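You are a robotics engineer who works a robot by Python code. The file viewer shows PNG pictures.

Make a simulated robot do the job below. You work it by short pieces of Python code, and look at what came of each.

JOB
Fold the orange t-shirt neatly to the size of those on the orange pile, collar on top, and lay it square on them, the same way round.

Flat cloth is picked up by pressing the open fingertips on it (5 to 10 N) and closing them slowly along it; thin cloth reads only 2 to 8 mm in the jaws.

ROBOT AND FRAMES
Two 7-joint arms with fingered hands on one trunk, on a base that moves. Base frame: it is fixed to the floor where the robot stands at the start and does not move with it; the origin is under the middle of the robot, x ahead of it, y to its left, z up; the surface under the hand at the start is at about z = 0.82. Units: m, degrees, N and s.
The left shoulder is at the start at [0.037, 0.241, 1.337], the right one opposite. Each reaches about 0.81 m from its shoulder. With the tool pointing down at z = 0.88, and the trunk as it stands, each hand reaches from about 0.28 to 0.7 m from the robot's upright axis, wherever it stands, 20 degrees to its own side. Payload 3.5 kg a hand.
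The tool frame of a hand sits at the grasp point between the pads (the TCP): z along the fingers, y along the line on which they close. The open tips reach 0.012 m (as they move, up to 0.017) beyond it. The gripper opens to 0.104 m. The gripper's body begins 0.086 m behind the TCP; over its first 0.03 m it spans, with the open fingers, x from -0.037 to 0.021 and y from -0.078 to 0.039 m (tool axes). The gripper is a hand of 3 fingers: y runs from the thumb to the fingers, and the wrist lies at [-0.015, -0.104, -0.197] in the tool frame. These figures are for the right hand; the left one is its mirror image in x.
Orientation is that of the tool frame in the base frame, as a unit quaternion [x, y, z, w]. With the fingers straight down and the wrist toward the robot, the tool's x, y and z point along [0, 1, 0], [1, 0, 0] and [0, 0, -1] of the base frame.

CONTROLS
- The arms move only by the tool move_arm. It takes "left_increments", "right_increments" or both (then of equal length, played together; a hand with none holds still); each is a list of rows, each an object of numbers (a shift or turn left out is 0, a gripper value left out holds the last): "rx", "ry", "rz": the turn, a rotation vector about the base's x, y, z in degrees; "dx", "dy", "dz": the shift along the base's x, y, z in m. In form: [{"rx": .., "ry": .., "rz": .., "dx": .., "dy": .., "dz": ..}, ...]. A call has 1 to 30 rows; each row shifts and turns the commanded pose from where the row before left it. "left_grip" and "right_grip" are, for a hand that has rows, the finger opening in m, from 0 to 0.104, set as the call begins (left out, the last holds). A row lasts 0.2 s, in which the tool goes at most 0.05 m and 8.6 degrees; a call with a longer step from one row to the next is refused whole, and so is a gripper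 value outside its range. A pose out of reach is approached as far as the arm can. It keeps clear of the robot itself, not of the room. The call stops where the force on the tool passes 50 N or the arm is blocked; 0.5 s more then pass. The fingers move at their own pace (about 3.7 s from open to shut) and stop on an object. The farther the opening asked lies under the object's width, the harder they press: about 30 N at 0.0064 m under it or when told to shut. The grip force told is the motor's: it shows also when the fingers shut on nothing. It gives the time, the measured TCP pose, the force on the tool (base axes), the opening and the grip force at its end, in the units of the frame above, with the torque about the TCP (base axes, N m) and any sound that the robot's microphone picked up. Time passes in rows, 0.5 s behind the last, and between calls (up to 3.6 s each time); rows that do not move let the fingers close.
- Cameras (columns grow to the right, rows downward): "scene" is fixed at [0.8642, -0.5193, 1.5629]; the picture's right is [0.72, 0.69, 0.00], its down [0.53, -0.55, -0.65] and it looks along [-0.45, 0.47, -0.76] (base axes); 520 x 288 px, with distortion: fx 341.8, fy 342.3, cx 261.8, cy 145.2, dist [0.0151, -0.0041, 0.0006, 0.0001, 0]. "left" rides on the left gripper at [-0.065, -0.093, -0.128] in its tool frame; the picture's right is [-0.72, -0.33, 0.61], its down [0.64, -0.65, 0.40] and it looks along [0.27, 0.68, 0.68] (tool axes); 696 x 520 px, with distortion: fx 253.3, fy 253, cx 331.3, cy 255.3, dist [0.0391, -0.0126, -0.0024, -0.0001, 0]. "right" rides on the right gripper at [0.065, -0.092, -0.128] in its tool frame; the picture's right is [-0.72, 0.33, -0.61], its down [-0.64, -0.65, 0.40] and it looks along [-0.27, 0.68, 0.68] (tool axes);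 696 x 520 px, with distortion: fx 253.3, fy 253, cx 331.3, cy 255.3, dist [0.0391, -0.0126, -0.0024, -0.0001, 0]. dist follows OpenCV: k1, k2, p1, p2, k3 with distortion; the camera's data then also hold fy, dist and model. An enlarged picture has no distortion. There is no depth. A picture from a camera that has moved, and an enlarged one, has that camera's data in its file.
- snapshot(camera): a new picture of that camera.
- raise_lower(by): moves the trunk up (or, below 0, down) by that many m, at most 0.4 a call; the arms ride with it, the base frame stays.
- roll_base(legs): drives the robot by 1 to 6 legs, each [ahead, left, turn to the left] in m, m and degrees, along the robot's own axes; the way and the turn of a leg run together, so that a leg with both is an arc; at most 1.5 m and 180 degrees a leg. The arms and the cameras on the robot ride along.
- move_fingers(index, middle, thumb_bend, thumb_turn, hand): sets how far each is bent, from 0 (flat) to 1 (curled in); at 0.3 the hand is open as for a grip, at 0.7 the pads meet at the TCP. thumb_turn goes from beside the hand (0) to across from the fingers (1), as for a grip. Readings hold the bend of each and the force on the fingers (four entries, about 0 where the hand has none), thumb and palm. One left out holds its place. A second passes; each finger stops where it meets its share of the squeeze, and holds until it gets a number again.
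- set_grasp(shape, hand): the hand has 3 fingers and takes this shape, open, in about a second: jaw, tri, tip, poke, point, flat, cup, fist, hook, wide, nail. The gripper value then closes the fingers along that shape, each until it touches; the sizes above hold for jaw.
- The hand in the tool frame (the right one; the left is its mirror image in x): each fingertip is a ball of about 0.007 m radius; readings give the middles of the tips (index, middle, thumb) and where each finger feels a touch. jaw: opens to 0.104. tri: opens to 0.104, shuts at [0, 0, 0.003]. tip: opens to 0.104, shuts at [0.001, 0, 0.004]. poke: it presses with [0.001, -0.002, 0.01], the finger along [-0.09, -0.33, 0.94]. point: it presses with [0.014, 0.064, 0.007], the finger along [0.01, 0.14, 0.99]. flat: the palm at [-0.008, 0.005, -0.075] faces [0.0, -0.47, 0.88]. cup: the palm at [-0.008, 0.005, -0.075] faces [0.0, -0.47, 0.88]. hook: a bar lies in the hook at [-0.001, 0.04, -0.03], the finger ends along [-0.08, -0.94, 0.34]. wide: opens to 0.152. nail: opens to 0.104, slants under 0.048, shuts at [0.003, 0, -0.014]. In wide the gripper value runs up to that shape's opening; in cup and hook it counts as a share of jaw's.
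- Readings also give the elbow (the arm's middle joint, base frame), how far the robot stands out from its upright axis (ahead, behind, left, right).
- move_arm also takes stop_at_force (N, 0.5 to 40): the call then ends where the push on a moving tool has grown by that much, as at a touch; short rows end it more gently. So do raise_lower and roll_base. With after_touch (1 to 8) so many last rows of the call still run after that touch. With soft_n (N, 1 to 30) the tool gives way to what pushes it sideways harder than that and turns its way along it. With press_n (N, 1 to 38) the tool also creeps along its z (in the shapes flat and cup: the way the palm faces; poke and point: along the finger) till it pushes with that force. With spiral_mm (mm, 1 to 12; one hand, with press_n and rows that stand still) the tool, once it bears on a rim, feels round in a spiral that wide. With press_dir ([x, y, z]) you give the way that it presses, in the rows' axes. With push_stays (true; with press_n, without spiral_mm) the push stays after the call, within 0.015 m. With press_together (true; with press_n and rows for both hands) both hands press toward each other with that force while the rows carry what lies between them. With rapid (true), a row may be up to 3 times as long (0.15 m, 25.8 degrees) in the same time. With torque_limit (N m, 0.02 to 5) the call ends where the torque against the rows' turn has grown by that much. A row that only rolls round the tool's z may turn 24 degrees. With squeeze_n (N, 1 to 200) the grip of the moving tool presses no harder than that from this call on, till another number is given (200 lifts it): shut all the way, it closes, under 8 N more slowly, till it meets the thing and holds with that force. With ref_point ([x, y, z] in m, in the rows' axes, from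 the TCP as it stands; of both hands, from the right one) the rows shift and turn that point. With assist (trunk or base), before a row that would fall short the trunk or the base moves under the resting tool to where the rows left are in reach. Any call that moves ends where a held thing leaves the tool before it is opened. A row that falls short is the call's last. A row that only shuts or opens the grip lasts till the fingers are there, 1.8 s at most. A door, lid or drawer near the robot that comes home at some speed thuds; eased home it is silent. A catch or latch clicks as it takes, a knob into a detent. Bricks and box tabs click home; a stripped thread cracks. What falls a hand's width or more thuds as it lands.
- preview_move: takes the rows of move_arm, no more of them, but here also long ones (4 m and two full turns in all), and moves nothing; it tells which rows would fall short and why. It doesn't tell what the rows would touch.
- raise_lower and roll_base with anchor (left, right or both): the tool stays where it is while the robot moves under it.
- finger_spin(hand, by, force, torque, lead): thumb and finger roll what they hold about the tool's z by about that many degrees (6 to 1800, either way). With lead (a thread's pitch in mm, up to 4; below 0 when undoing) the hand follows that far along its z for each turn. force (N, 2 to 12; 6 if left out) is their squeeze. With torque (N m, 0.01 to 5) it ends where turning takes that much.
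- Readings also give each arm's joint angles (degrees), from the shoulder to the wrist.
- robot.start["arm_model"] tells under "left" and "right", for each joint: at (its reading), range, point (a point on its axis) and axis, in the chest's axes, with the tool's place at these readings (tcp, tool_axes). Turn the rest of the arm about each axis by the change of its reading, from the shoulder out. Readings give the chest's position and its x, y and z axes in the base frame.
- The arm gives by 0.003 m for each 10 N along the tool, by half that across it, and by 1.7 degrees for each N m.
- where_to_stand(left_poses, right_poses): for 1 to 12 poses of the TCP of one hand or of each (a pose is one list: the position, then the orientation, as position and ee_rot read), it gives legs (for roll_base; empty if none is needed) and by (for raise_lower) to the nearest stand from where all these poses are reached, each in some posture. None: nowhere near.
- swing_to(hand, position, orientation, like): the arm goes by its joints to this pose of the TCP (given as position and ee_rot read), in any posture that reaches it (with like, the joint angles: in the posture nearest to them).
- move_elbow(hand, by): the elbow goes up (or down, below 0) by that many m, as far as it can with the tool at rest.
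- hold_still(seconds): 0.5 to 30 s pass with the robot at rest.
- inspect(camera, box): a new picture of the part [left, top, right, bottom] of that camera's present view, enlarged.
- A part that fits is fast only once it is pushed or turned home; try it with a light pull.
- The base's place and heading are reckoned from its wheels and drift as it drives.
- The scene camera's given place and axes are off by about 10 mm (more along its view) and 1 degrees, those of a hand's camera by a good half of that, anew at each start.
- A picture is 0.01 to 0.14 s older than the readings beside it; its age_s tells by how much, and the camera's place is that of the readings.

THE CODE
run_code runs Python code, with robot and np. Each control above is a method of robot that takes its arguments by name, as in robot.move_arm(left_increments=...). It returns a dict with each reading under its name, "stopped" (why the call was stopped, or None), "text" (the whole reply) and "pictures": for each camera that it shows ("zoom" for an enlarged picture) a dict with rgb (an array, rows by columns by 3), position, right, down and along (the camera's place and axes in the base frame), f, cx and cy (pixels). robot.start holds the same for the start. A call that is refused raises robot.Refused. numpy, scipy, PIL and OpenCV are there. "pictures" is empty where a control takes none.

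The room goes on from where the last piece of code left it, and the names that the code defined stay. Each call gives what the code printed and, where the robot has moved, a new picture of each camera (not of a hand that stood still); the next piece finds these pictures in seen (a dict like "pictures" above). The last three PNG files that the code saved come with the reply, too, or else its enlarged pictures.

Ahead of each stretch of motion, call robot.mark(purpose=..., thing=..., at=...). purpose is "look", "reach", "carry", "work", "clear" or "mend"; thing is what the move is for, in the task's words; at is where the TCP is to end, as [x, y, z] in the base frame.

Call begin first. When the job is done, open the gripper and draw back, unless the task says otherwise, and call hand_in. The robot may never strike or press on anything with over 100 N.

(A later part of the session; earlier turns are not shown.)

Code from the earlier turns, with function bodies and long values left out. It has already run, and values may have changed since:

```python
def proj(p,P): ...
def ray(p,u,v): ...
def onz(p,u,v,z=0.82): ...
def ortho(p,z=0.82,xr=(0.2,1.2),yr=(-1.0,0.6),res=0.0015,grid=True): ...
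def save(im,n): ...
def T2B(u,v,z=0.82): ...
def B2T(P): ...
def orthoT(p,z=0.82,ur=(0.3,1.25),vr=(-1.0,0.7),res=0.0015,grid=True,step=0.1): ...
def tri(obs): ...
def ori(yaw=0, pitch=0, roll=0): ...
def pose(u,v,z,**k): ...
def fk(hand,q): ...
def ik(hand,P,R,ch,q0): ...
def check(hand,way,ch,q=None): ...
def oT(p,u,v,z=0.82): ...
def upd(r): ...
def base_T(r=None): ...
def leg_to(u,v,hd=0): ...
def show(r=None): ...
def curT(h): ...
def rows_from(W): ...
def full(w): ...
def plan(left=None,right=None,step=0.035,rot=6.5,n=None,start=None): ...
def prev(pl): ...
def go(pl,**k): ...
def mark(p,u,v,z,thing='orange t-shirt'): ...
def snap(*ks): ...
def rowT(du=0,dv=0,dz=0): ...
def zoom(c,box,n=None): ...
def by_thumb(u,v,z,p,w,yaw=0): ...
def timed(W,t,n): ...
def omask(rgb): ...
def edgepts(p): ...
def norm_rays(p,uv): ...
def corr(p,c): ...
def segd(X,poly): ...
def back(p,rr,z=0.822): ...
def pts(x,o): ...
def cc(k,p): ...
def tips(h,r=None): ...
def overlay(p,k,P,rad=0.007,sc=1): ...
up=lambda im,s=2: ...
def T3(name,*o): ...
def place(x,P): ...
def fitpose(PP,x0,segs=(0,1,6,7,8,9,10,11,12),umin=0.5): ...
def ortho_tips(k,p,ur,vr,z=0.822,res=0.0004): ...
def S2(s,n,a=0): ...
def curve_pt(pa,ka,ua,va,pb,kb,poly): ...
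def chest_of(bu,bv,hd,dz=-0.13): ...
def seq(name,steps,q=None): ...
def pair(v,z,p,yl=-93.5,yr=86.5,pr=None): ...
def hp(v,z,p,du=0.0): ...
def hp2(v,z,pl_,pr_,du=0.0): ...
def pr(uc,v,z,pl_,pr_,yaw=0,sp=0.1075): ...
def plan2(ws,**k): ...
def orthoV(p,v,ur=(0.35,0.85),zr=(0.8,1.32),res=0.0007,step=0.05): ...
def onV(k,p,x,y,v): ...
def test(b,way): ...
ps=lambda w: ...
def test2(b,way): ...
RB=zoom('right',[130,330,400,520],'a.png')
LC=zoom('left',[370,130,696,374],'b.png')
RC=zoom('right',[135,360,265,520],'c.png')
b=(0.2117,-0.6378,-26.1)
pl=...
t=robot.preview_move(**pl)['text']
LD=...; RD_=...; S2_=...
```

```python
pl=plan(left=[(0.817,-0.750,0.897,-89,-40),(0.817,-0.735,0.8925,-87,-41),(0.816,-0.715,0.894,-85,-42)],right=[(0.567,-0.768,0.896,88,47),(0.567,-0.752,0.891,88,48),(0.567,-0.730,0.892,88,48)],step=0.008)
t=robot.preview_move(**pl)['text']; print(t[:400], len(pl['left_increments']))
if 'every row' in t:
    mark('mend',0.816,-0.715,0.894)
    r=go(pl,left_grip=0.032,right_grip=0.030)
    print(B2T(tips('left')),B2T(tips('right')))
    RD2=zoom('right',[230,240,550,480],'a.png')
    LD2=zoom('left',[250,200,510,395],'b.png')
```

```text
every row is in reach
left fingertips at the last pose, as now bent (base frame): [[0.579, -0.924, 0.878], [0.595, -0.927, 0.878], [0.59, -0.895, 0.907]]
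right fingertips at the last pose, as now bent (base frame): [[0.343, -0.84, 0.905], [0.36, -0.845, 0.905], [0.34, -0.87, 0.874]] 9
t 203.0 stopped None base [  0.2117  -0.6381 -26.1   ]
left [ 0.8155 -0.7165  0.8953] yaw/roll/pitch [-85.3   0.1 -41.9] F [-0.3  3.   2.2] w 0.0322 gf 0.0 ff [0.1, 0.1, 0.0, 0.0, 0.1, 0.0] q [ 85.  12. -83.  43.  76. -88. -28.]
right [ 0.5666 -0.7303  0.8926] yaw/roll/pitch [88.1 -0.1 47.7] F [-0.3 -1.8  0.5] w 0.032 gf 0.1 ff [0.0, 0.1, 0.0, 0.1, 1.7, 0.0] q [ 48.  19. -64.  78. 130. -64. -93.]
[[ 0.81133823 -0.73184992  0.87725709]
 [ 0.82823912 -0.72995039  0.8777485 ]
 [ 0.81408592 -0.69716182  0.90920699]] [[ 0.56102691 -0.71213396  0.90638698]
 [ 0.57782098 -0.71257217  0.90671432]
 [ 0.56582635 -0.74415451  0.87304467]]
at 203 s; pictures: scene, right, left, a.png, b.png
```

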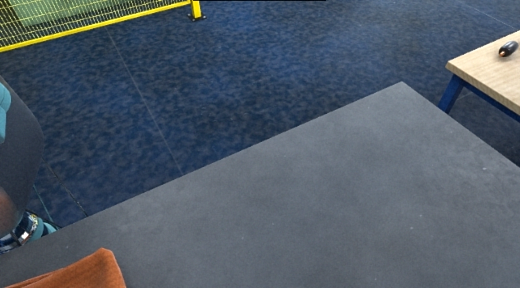

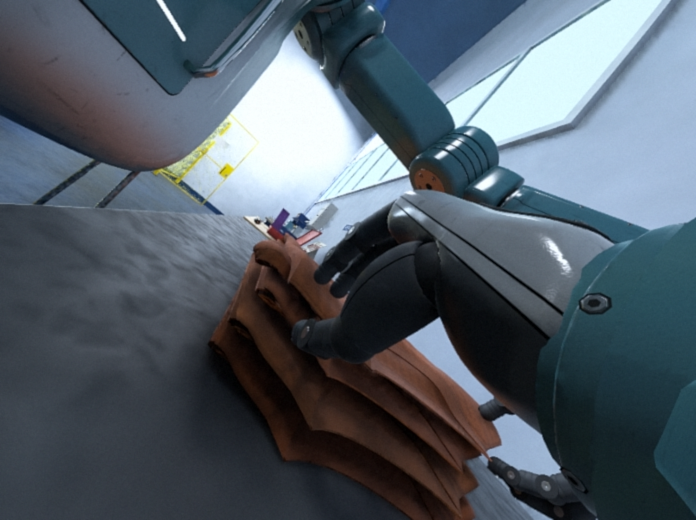

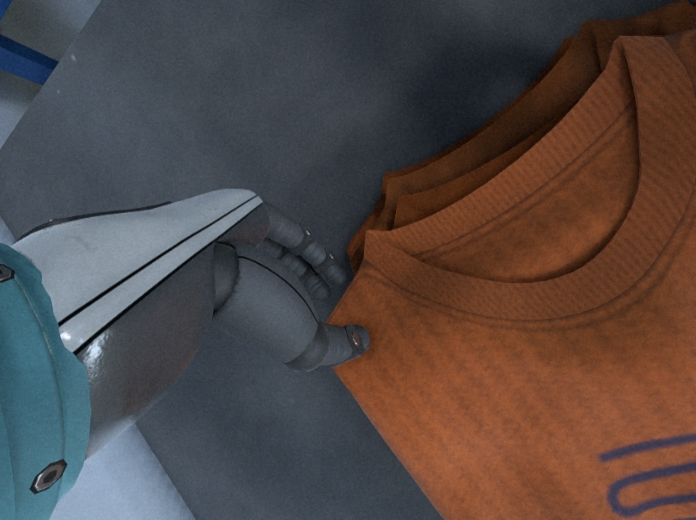

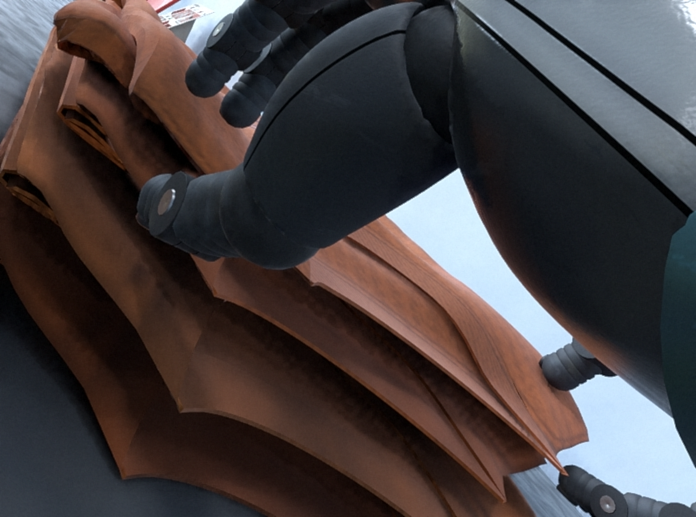

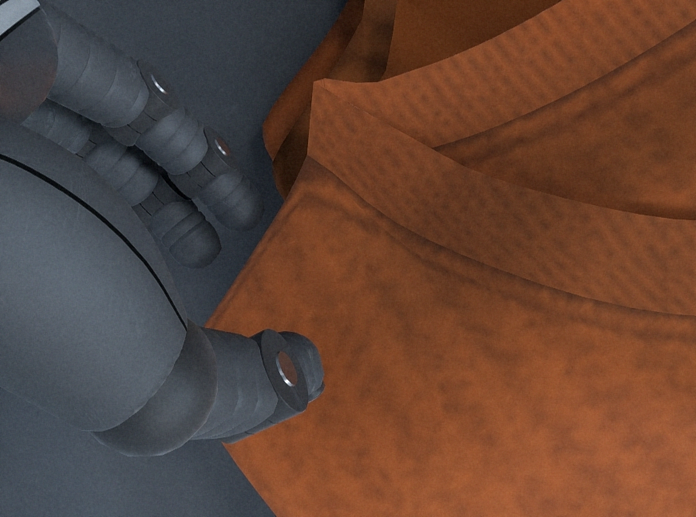

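```python
S3=snap()
T3('tipF',('right',RD2,564,474),('left',LD2,314,82))
T3('tipN',('right',RD2,312,284),('left',S3['left'],617,38))
T3('shF',('right',RD2,589,440),('left',LD2,205,400))
T3('pile3 tipN',('right',RD2,215,297),('left',S3['left'],612,47))
T3('pile3 tipF',('right',RD2,503,503),('left',S3['left'],398,197))
T3('pile2 tipN',('right',RD2,180,411),('left',S3['left'],590,22))
a=orthoT(cc('left',S2_['left']),z=0.875,ur=(0.56,0.88),vr=(-0.82,-0.60),res=0.0004,step=0.02)
b_=orthoT(cc('left',S3['left']),z=0.875,ur=(0.56,0.88),vr=(-0.82,-0.60),res=0.0004,step=0.02)
save(np.hstack([a,b_]),'a.png')
zoom('scene',[0,220,140,288],'b.png')
zoom('right',[200,230,380,400],'c.png')
```

```text
tipF [ 0.7741 -0.7483  0.879 ] [[np.float64(-3.1), np.float64(-2.7)], [np.float64(-4.1), np.float64(-1.9)]]
tipN [ 0.6193 -0.7517  0.8805] [[np.float64(-2.5), np.float64(-6.9)], [np.float64(-5.7), np.float64(1.3)]]
shF [ 0.8483 -0.7015  0.8912] [[np.float64(-13.3), np.float64(-12.1)], [np.float64(-22.1), np.float64(-12.4)]]
pile3 tipN [ 0.6015 -0.7486  0.8569] [[np.float64(1.3), np.float64(4.8)], [np.float64(3.4), np.float64(-0.8)]]
pile3 tipF [ 0.7435 -0.7555  0.8589] [[np.float64(-3.7), np.float64(-4.0)], [np.float64(-1.8), np.float64(-0.8)]]
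pile2 tipN [ 0.5938 -0.773   0.8403] [[np.float64(-4.3), np.float64(-14.4)], [np.float64(-7.0), np.float64(1.2)]]
at 203 s; pictures: a.png, b.png, c.png
```

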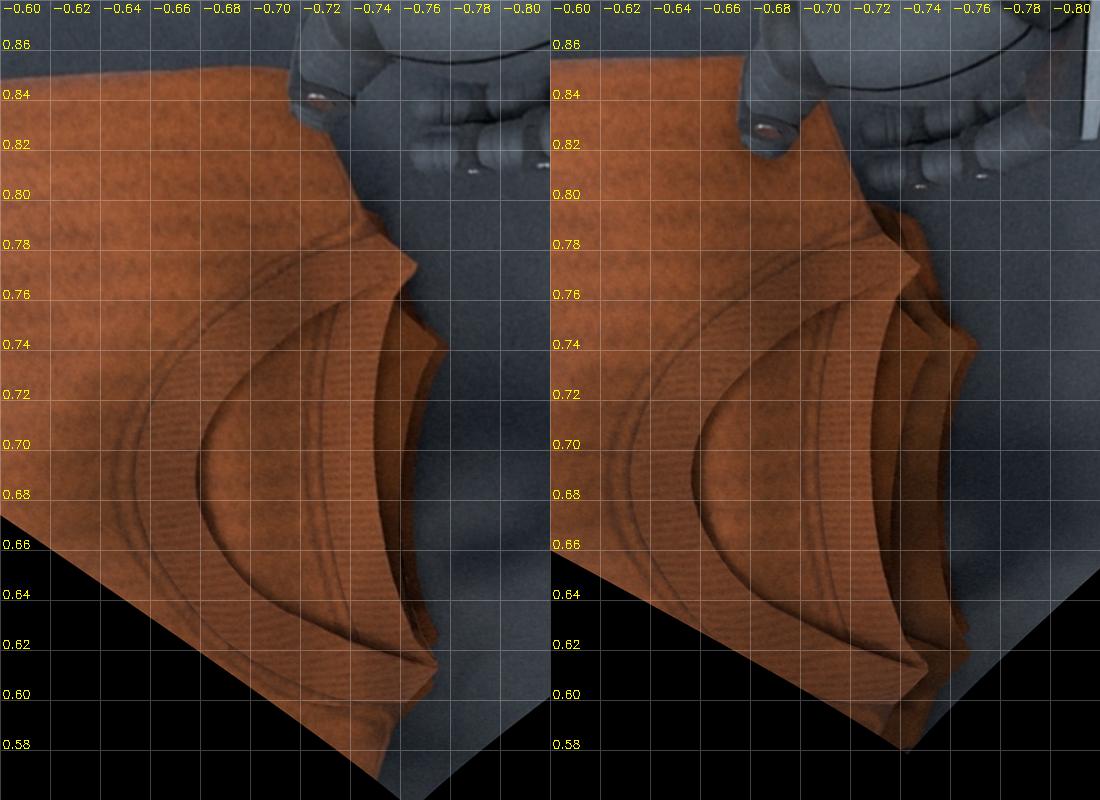

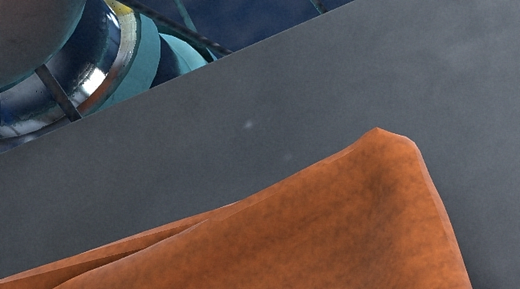

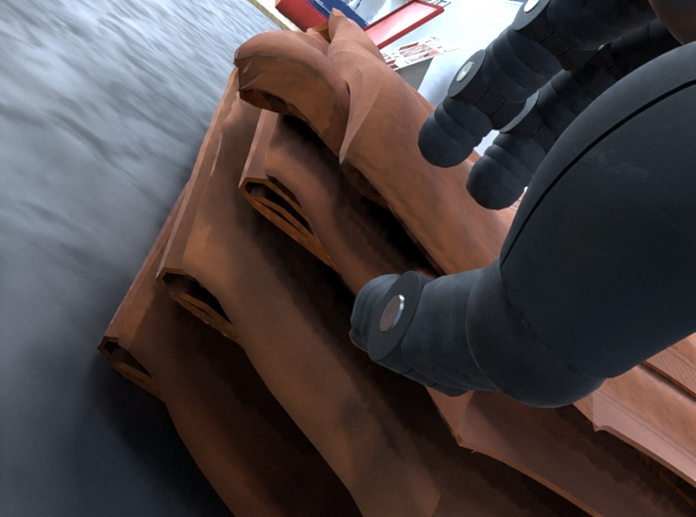

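```python
pl=plan(left=[(0.826,-0.718,0.898,-76,-42),(0.836,-0.708,0.897,-62,-42),(0.829,-0.695,0.896,-55,-42)],
        right=[(0.566,-0.732,0.902,88,43),(0.564,-0.720,0.901,88,31),(0.564,-0.7115,0.8958,88,25)],step=0.007,rot=4.5)
t=robot.preview_move(**pl)['text']; print(t[:400], len(pl['left_increments']))
if 'every row' in t:
    mark('mend',0.829,-0.695,0.896)
    r=go(pl)
    print(B2T(tips('left')),B2T(tips('right')))
    RD3=zoom('right',[230,240,550,480],'a.png')
    LD3=zoom('left',[250,200,510,395],'b.png')
    S4=snap()
    save(np.hstack([ortho_tips('left',S4['left'],(0.74,0.88),(-0.78,-0.64),z=0.89,res=0.0003),ortho_tips('right',S4['right'],(0.49,0.63),(-0.78,-0.64),z=0.885,res=0.0003)]),'c.png')
```

```text
every row is in reach
left fingertips at the last pose, as now bent (base frame): [[0.605, -0.911, 0.877], [0.621, -0.906, 0.877], [0.599, -0.877, 0.909]]
right fingertips at the last pose, as now bent (base frame): [[0.348, -0.817, 0.901], [0.364, -0.822, 0.901], [0.34, -0.859, 0.883]] 9
t 205.2 stopped None base [  0.2117  -0.6382 -26.1   ]
left [ 0.8297 -0.6942  0.896 ] yaw/roll/pitch [-54.9   0.3 -41.9] F [0.4 4.3 1.5] w 0.0315 gf 0.0 ff [0.0, 0.0, 0.1, 0.0, 0.0, 0.0] q [ 85.  13. -80.  33.  77. -89.  -8.]
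right [ 0.5648 -0.7126  0.8972] yaw/roll/pitch [87.7  0.  24.9] F [-0.7 -2.6  3.8] w 0.0313 gf 0.1 ff [0.1, 0.0, 0.0, 0.1, 4.6, 0.1] q [ 64.  20. -79.  93. 111. -51. -64.]
[[ 0.83397464 -0.70952194  0.87795021]
 [ 0.84757884 -0.69931861  0.87850499]
 [ 0.81864638 -0.67827344  0.90989055]] [[ 0.55947807 -0.69048704  0.90296952]
 [ 0.57627415 -0.69092052  0.90317856]
 [ 0.56359584 -0.73295585  0.88454388]]
at 205 s; pictures: scene, right, left, a.png, b.png, c.png
```

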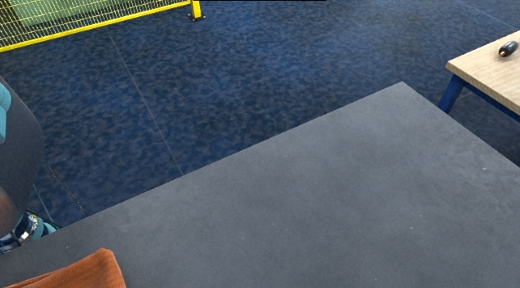

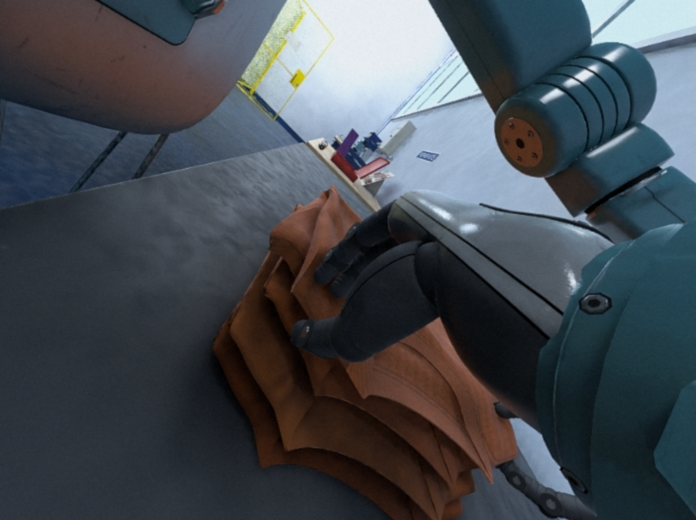

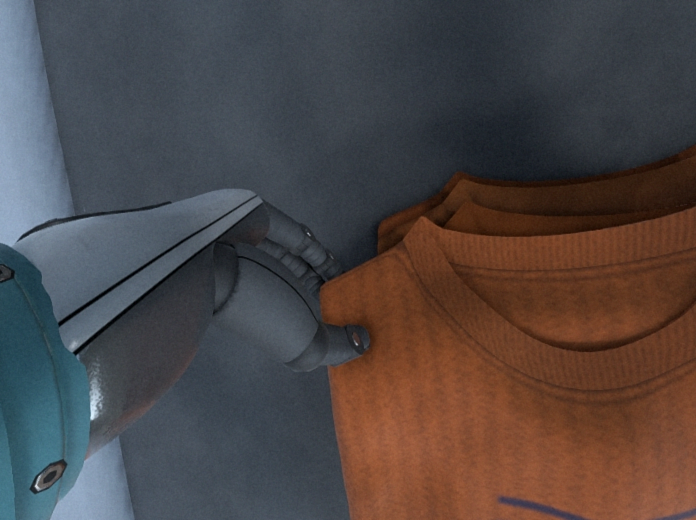

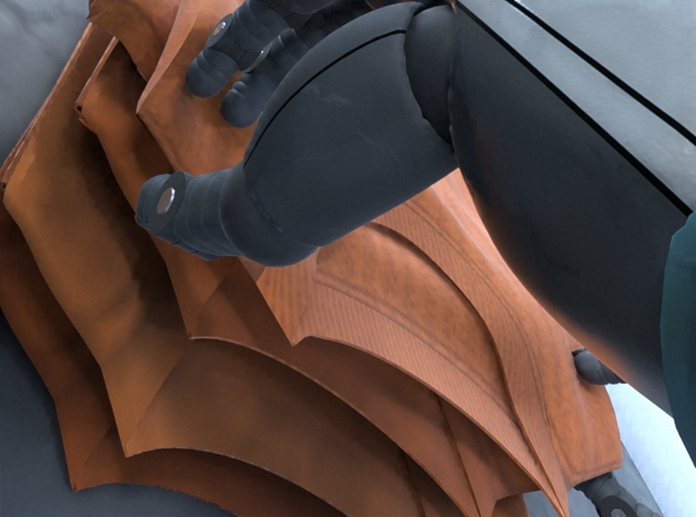

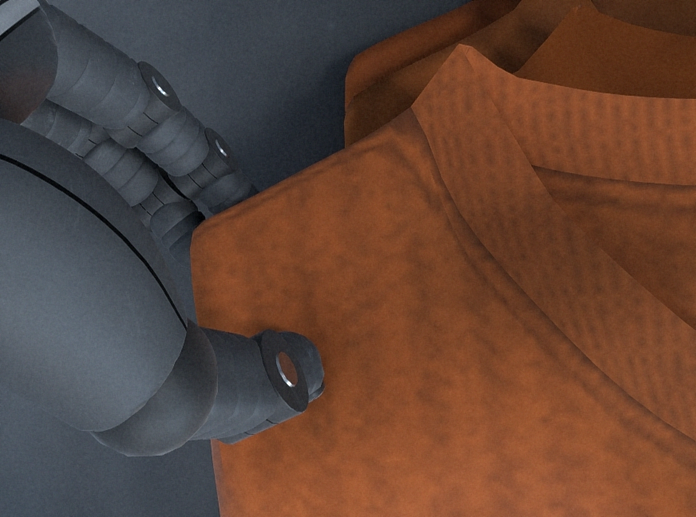

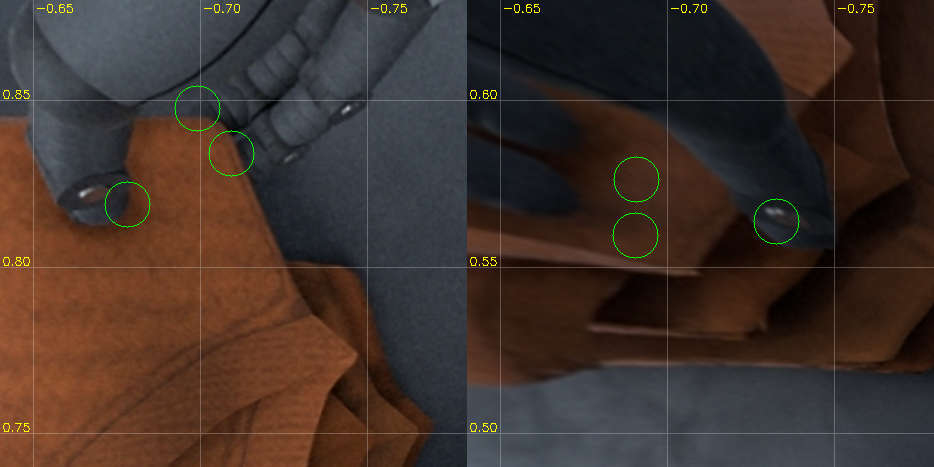

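```python
pl=plan(left=[(0.828,-0.692,0.896,-55,-42),(0.8265,-0.690,0.896,-55,-42)],
        right=[(0.565,-0.709,0.8978,88,21),(0.565,-0.7045,0.8952,88,17)],step=0.005,rot=3)
t=robot.preview_move(**pl)['text']; print(t[:100], len(pl['left_increments']))
if 'every row' in t:
    r=go(pl,left_grip=0.032,right_grip=0.026)
    print(B2T(tips('left')),B2T(tips('right')))
    RD4=zoom('right',[250,230,410,400],'a.png')
    S4=snap()
    save(np.hstack([ortho_tips('left',S4['left'],(0.74,0.88),(-0.78,-0.64),z=0.89,res=0.0003),ortho_tips('right',S4['right'],(0.49,0.63),(-0.78,-0.64),z=0.885,res=0.0003)]),'c.png')
```

```text
every row is in reach
left fingertips at the last pose, as now bent (base frame): [[0.603, -0.906, 0 4
t 206.4 stopped None base [  0.2117  -0.6381 -26.1   ]
left [ 0.8264 -0.69    0.8955] yaw/roll/pitch [-55.    0.2 -42. ] F [0.1 4.7 1.9] w 0.0315 gf 0.0 ff [0.1, 0.1, 0.0, 0.0, 0.0, 0.0] q [ 85.  15. -80.  37.  77. -89.  -7.]
right [ 0.5642 -0.7033  0.8935] yaw/roll/pitch [88.1 -0.1 17.1] F [ 0.4 -0.1  1.2] w 0.02 gf 1.3 ff [0.1, 0.0, 0.0, 0.0, 0.7, 0.0] q [ 69.  17. -84.  94. 104. -50. -54.]
[[ 0.83062569 -0.705358    0.87742811]
 [ 0.84424431 -0.69517198  0.87794602]
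 [ 0.81543678 -0.67410874  0.90943421]] [[ 0.55965398 -0.6873195   0.89471177]
 [ 0.57534884 -0.68770861  0.89530337]
 [ 0.56385606 -0.71433122  0.88916478]]
at 207 s; pictures: scene, right, left, a.png, c.png
```

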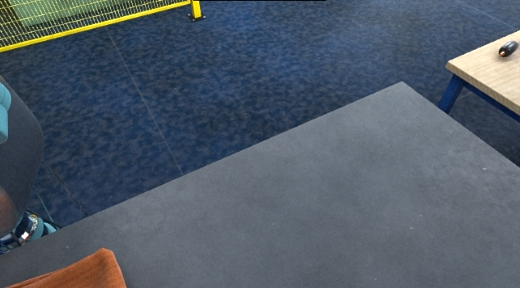

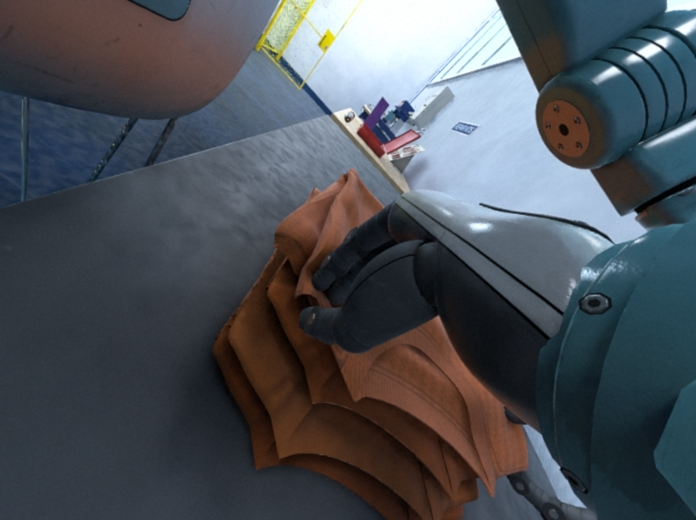

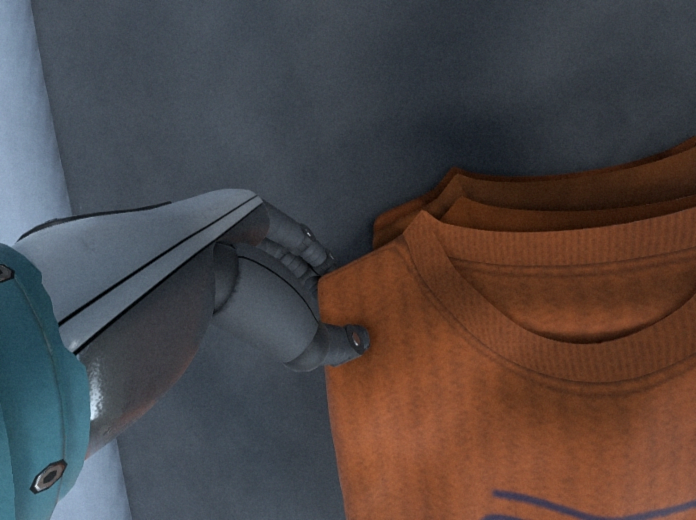

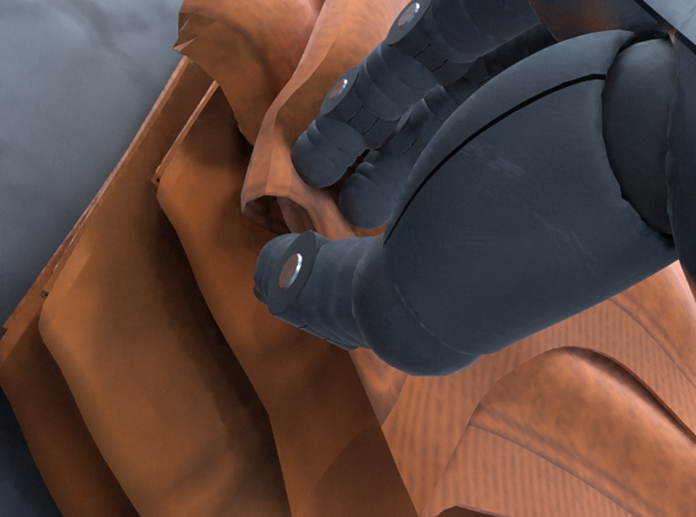

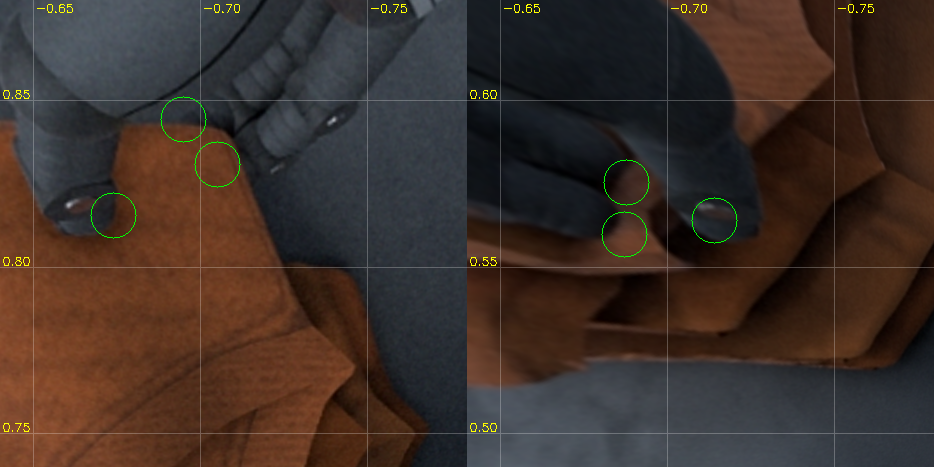

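```python
r=go(dict(left_increments=[{}],right_increments=[{}]),left_grip=0.0,right_grip=0.0,squeeze_n=16)
print(B2T(tips('left')),B2T(tips('right')))
RD4=zoom('right',[250,230,410,400],'a.png')
LD4=zoom('left',[250,200,510,395],'b.png')
```

```text
t 208.8 stopped None base [  0.2117  -0.6381 -26.1   ]
left [ 0.8266 -0.6901  0.8958] yaw/roll/pitch [-55.    0.2 -42. ] F [-0.3  4.7  2.1] w 0.0 gf 16.2 ff [0.0, 0.1, 0.1, 0.0, 0.1, 0.0] q [ 85.  15. -80.  37.  77. -89.  -7.]
right [ 0.5644 -0.7033  0.8935] yaw/roll/pitch [88.1 -0.1 17.1] F [ 0.2 -0.   0.6] w 0.0092 gf 16.1 ff [0.1, 0.0, 0.0, 0.0, 0.0, 0.0] q [ 69.  17. -84.  94. 104. -50. -54.]
[[ 0.82253899 -0.69275005  0.8908207 ]
 [ 0.83649534 -0.68408807  0.89084542]
 [ 0.81966015 -0.68120338  0.90016825]] [[ 0.55909964 -0.69166717  0.89345165]
 [ 0.57441146 -0.69450783  0.89422549]
 [ 0.56369795 -0.7066815   0.89275496]]
at 210 s; pictures: scene, right, left, a.png, b.png
```

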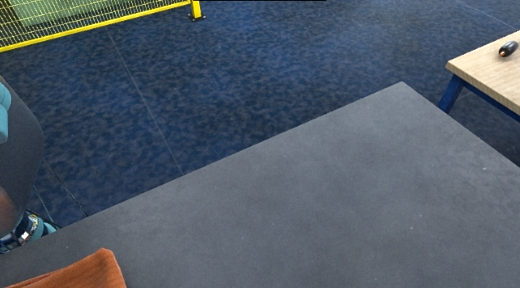

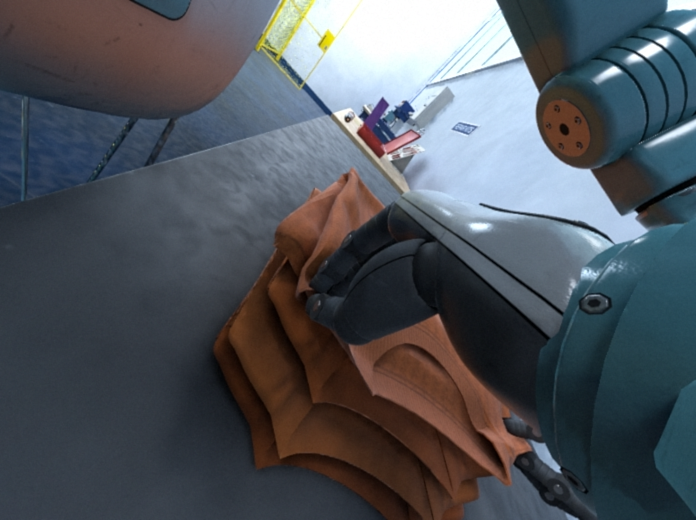

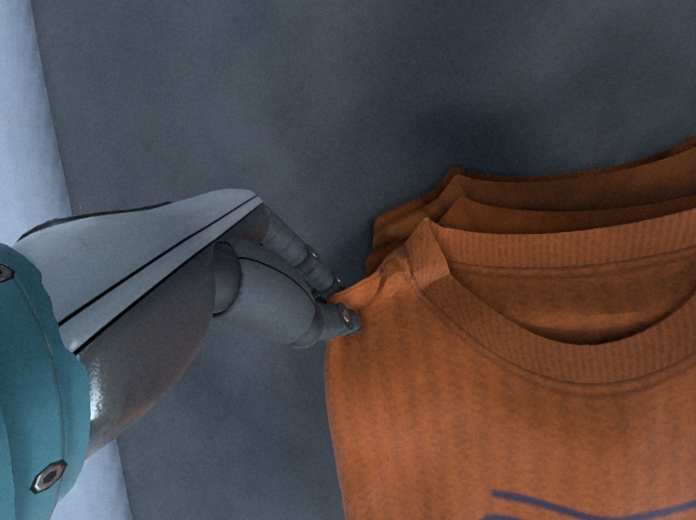

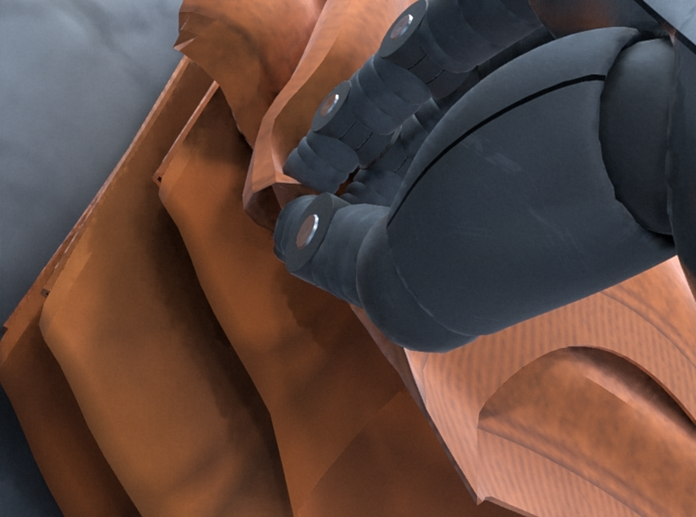

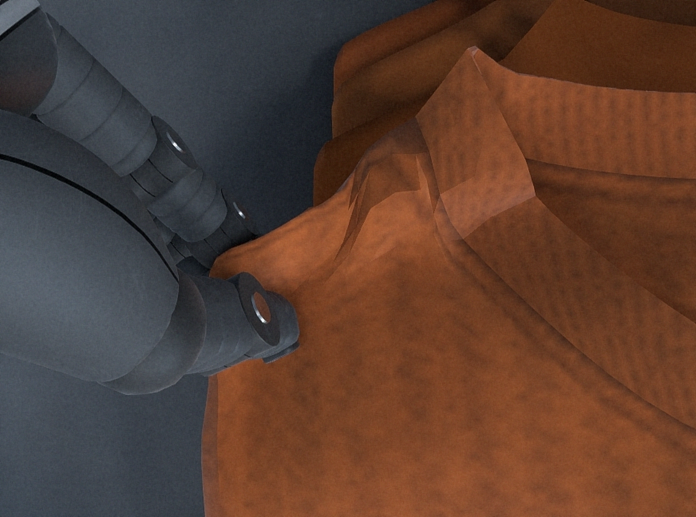

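```python
pl=plan(left=[(0.829,-0.690,0.935,-57,-42),(0.816,-0.704,0.942,-60,-42),(0.805,-0.714,0.928,-62,-42),(0.805,-0.716,0.904,-62,-42)],
        right=[(0.563,-0.704,0.935,88,26),(0.549,-0.707,0.942,86,32),(0.537,-0.709,0.928,84,35),(0.537,-0.712,0.902,84,36)],step=0.010,rot=3.5)
t=robot.preview_move(**pl)['text']; print(t[:100], len(pl['left_increments']))
if 'every row' in t:
    mark('mend',0.805,-0.716,0.904)
    r=go(pl)
    S5=snap()
    save(orthoT(cc('left',S5['left']),z=0.89,ur=(0.48,0.88),vr=(-0.82,-0.52),res=0.0005,step=0.05),'a.png')
    RD5=zoom('right',[230,200,550,500],'b.png')
    zoom('scene',[0,220,140,288],'c.png')
```

```text
every row is in reach
left fingertips at the last pose, as now bent (base frame): [[0.573, -0.911, 0 12
t 217.9 stopped None base [  0.2117  -0.6381 -26.1   ]
left [ 0.8046 -0.716   0.9037] yaw/roll/pitch [-61.8  -0.3 -42. ] F [-0.2  4.7  1.6] w 0.0 gf 16.0 ff [0.0, 0.1, 0.0, 0.0, 0.0, 0.1] q [ 85.  14. -79.  43.  76. -91.  -7.]
right [ 0.537  -0.712   0.9019] yaw/roll/pitch [84.   0.2 36.2] F [0.9 0.6 1.3] w 0.0067 gf 15.5 ff [0.0, 0.1, 0.0, 0.0, 0.1, 0.1] q [ 54.  27. -74.  99. 117. -46. -73.]
at 218 s; pictures: scene, right, left, a.png, b.png, c.png
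```

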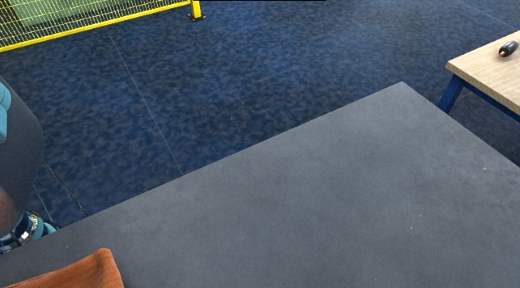

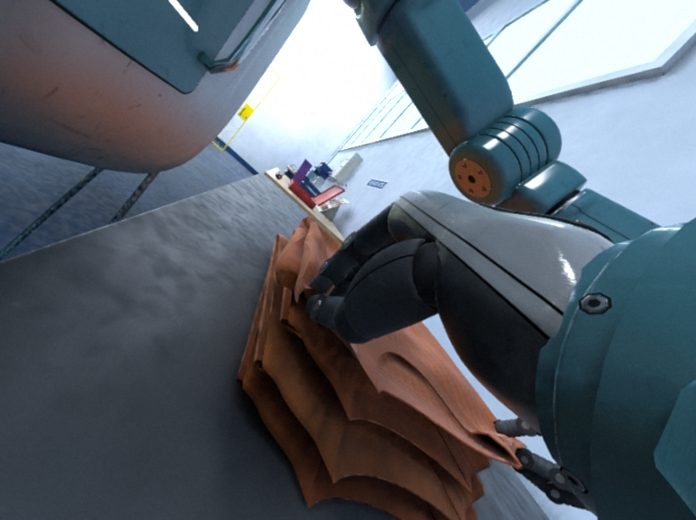

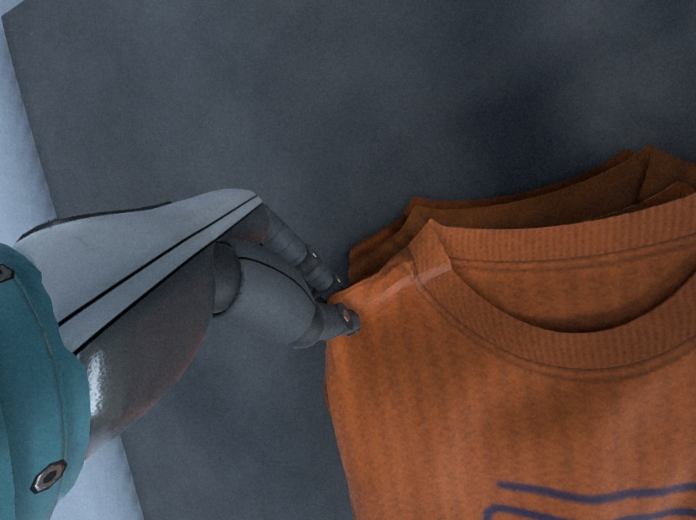

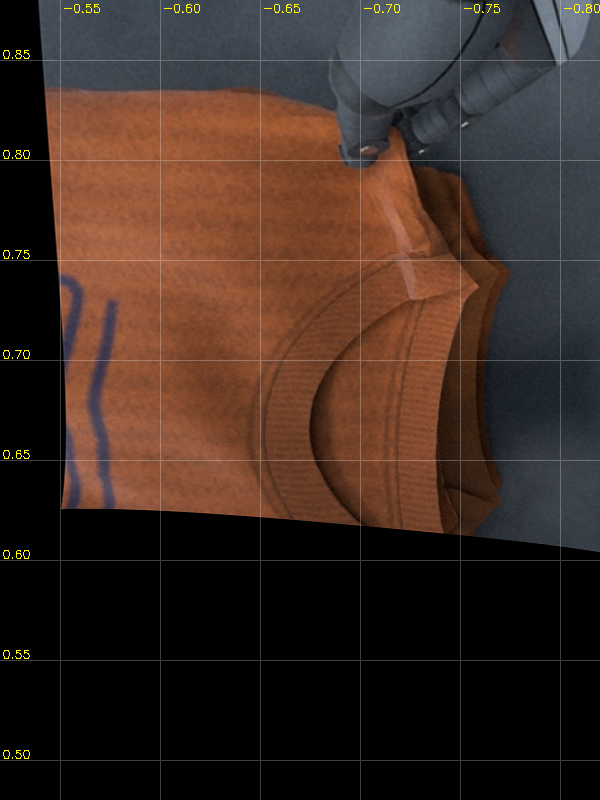

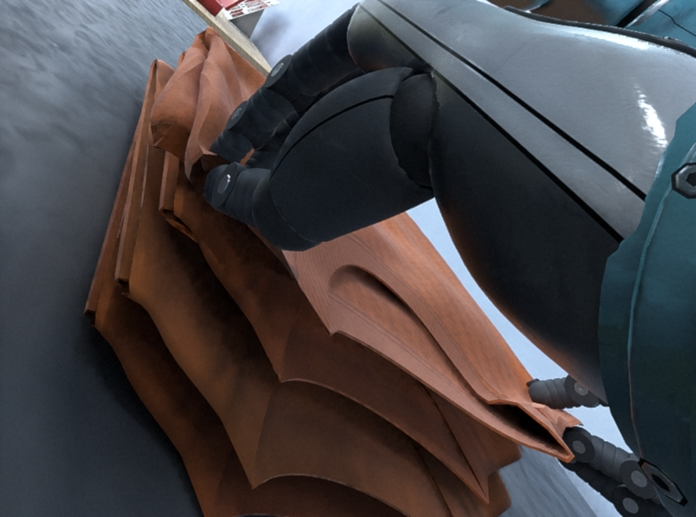

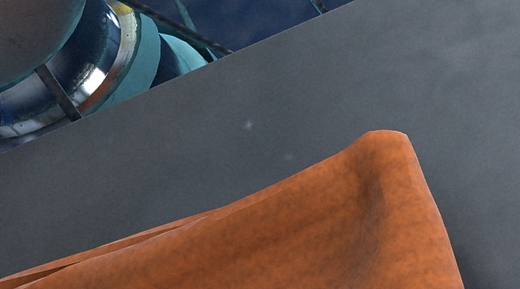

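```python
RD6=zoom('right',[255,205,355,335],'b.png')
p=cc('right',RD5); print(B2T(np.array(p['position'])),B2T(np.array(cc('left',S5['left'])['position'])))
def onv(p,x,y,v):
    o,d=ray(p,x,y); o=B2T(o); d=B2T(d); return o+d*(v-o[1])/d[1]
print('hem',onv(p,151,128,-0.666),'top corner',onv(p,187,175,-0.715),'slab3',onv(p,160,212,-0.712),'slab2',onv(p,115,282,-0.735),'slab1',onv(p,85,315,-0.735))
p=cc('right',RD3); print('before: slab3',onv(p,77,108,-0.712))
p=cc('right',RD_); print('before: hem',onv(p,92,55,-0.69),'slab3',onv(p,90,127,-0.737),'slab2',onv(p,54,158,-0.735),'slab1',onv(p,27,189,-0.735))
save(orthoT(cc('left',S5['left']),z=0.90,ur=(0.6,0.88),vr=(-0.82,-0.52),res=0.0004,step=0.02),'a.png')
```

```text
[ 0.46062417 -0.86610031  0.95459363] [ 0.7591525  -0.7616361   1.06347394]
hem [ 0.51407462 -0.666       0.88006156] top corner [ 0.52416197 -0.715       0.8915781 ] slab3 [ 0.52813019 -0.712       0.87084079] slab2 [ 0.52442088 -0.735       0.85110017] slab1 [ 0.52507688 -0.735       0.83315582]
before: slab3 [ 0.53277567 -0.712       0.87534806]
before: hem [ 0.51353488 -0.69        0.8835804 ] slab3 [ 0.53141315 -0.737       0.86826433] slab2 [ 0.52881717 -0.735       0.84702402] slab1 [ 0.52894918 -0.735       0.82887285]
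at 218 s; pictures: b.png, a.png
```

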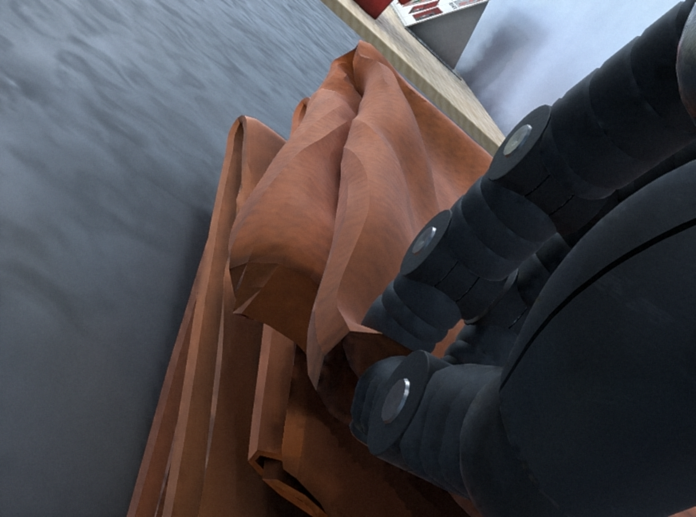

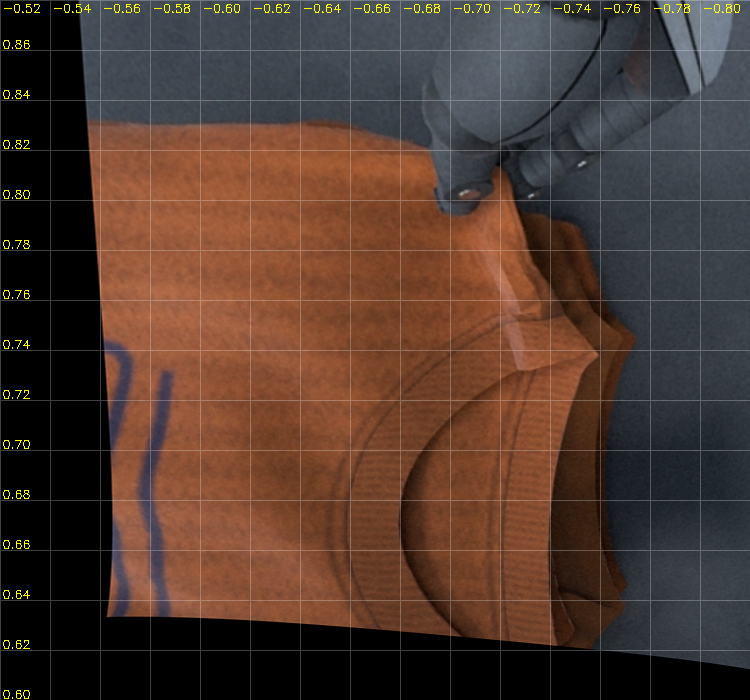

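```python
LE=zoom('left',[260,340,420,520],'a.png')
LF=zoom('left',[300,190,480,325],'b.png')
```

```text
at 218 s; pictures: a.png, b.png
```

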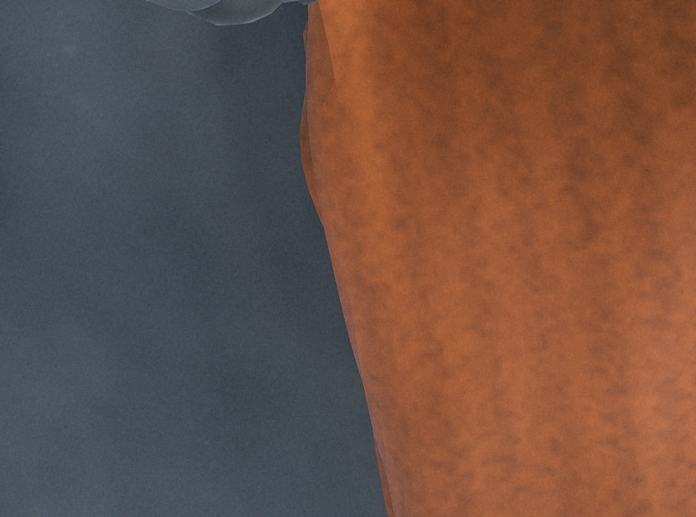

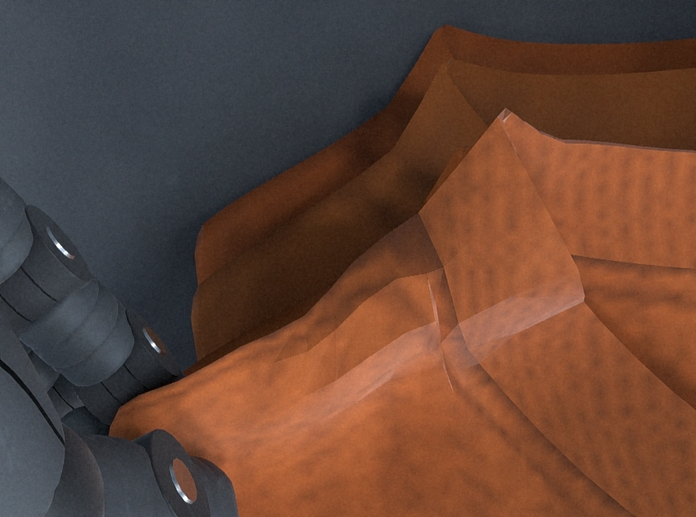

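```python
pl=plan(left=[(0.812,-0.729,0.906,-62,-42),(0.818,-0.742,0.925,-64,-40),(0.80,-0.71,1.01,-75,-22)],
        right=[(0.535,-0.726,0.904,84,36),(0.533,-0.742,0.925,84,35),(0.53,-0.745,1.03,84,18)],step=0.014,rot=4.5)
t=robot.preview_move(**pl)['text']; print(t[:200], len(pl['left_increments']))
if 'every row' in t:
    mark('clear',0.80,-0.71,1.01)
    r=go(dict(left_increments=[{}],right_increments=[{}]),left_grip=0.022,right_grip=0.022)
    print(B2T(tips('left')),B2T(tips('right')))
    r=go(pl)
    S6=snap()
    save(orthoT(cc('left',S6['left']),z=0.89,ur=(0.45,0.92),vr=(-0.88,-0.33),res=0.0006,step=0.05),'b.png')
    save(orthoT(cc('right',S6['right']),z=0.89,ur=(0.45,0.92),vr=(-0.88,-0.33),res=0.0006,step=0.05),'c.png')
```

```text
every row is in reach
left fingertips at the last pose, as now bent (base frame): [[0.57, -0.905, 1.005], [0.584, -0.905, 1.005], [0.574, -0.891, 1.011]]
right fingertips at the last pose, as now bent 12
t 219.1 stopped None base [  0.2117  -0.6381 -26.1   ]
left [ 0.8047 -0.7157  0.9039] yaw/roll/pitch [-61.8  -0.3 -42. ] F [-0.1  4.7  1.4] w 0.0244 gf 0.0 ff [0.1, 0.1, 0.1, 0.1, 0.0, 0.1] q [ 85.  14. -79.  43.  76. -91.  -7.]
right [ 0.5369 -0.7119  0.9022] yaw/roll/pitch [84.1  0.2 36.2] F [0.5 0.2 1.2] w 0.0219 gf 0.1 ff [0.0, 0.0, 0.0, 0.1, 0.0, 0.0] q [ 54.  27. -74.  99. 117. -46. -72.]
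[[ 0.80498114 -0.72878811  0.8884628 ]
 [ 0.81991317 -0.72087266  0.8884616 ]
 [ 0.79755834 -0.70068245  0.91470883]] [[ 0.531804   -0.69351387  0.90912911]
 [ 0.54910636 -0.69633909  0.90929109]
 [ 0.53537833 -0.72631038  0.88849871]]
t 222.1 stopped None base [  0.2117  -0.6382 -26.1   ]
left [ 0.7998 -0.7103  1.0106] yaw/roll/pitch [-74.9  -0.2 -22. ] F [-0.1  2.3  0.8] w 0.0246 gf 0.0 ff [0.0, 0.0, 0.1, 0.0, 0.1, 0.0] q [ 89.  34. -71.  78.  82. -88.  -7.]
right [ 0.53   -0.7454  1.0306] yaw/roll/pitch [84.1  0.  17.7] F [ 0.1  0.3 -0.3] w 0.0223 gf 0.1 ff [0.0, 0.1, 0.0, 0.0, 0.0, 0.1] q [ 81.  30. -75. 114. 108. -54. -35.]
at 222 s; pictures: scene, right, left, b.png, c.png
```

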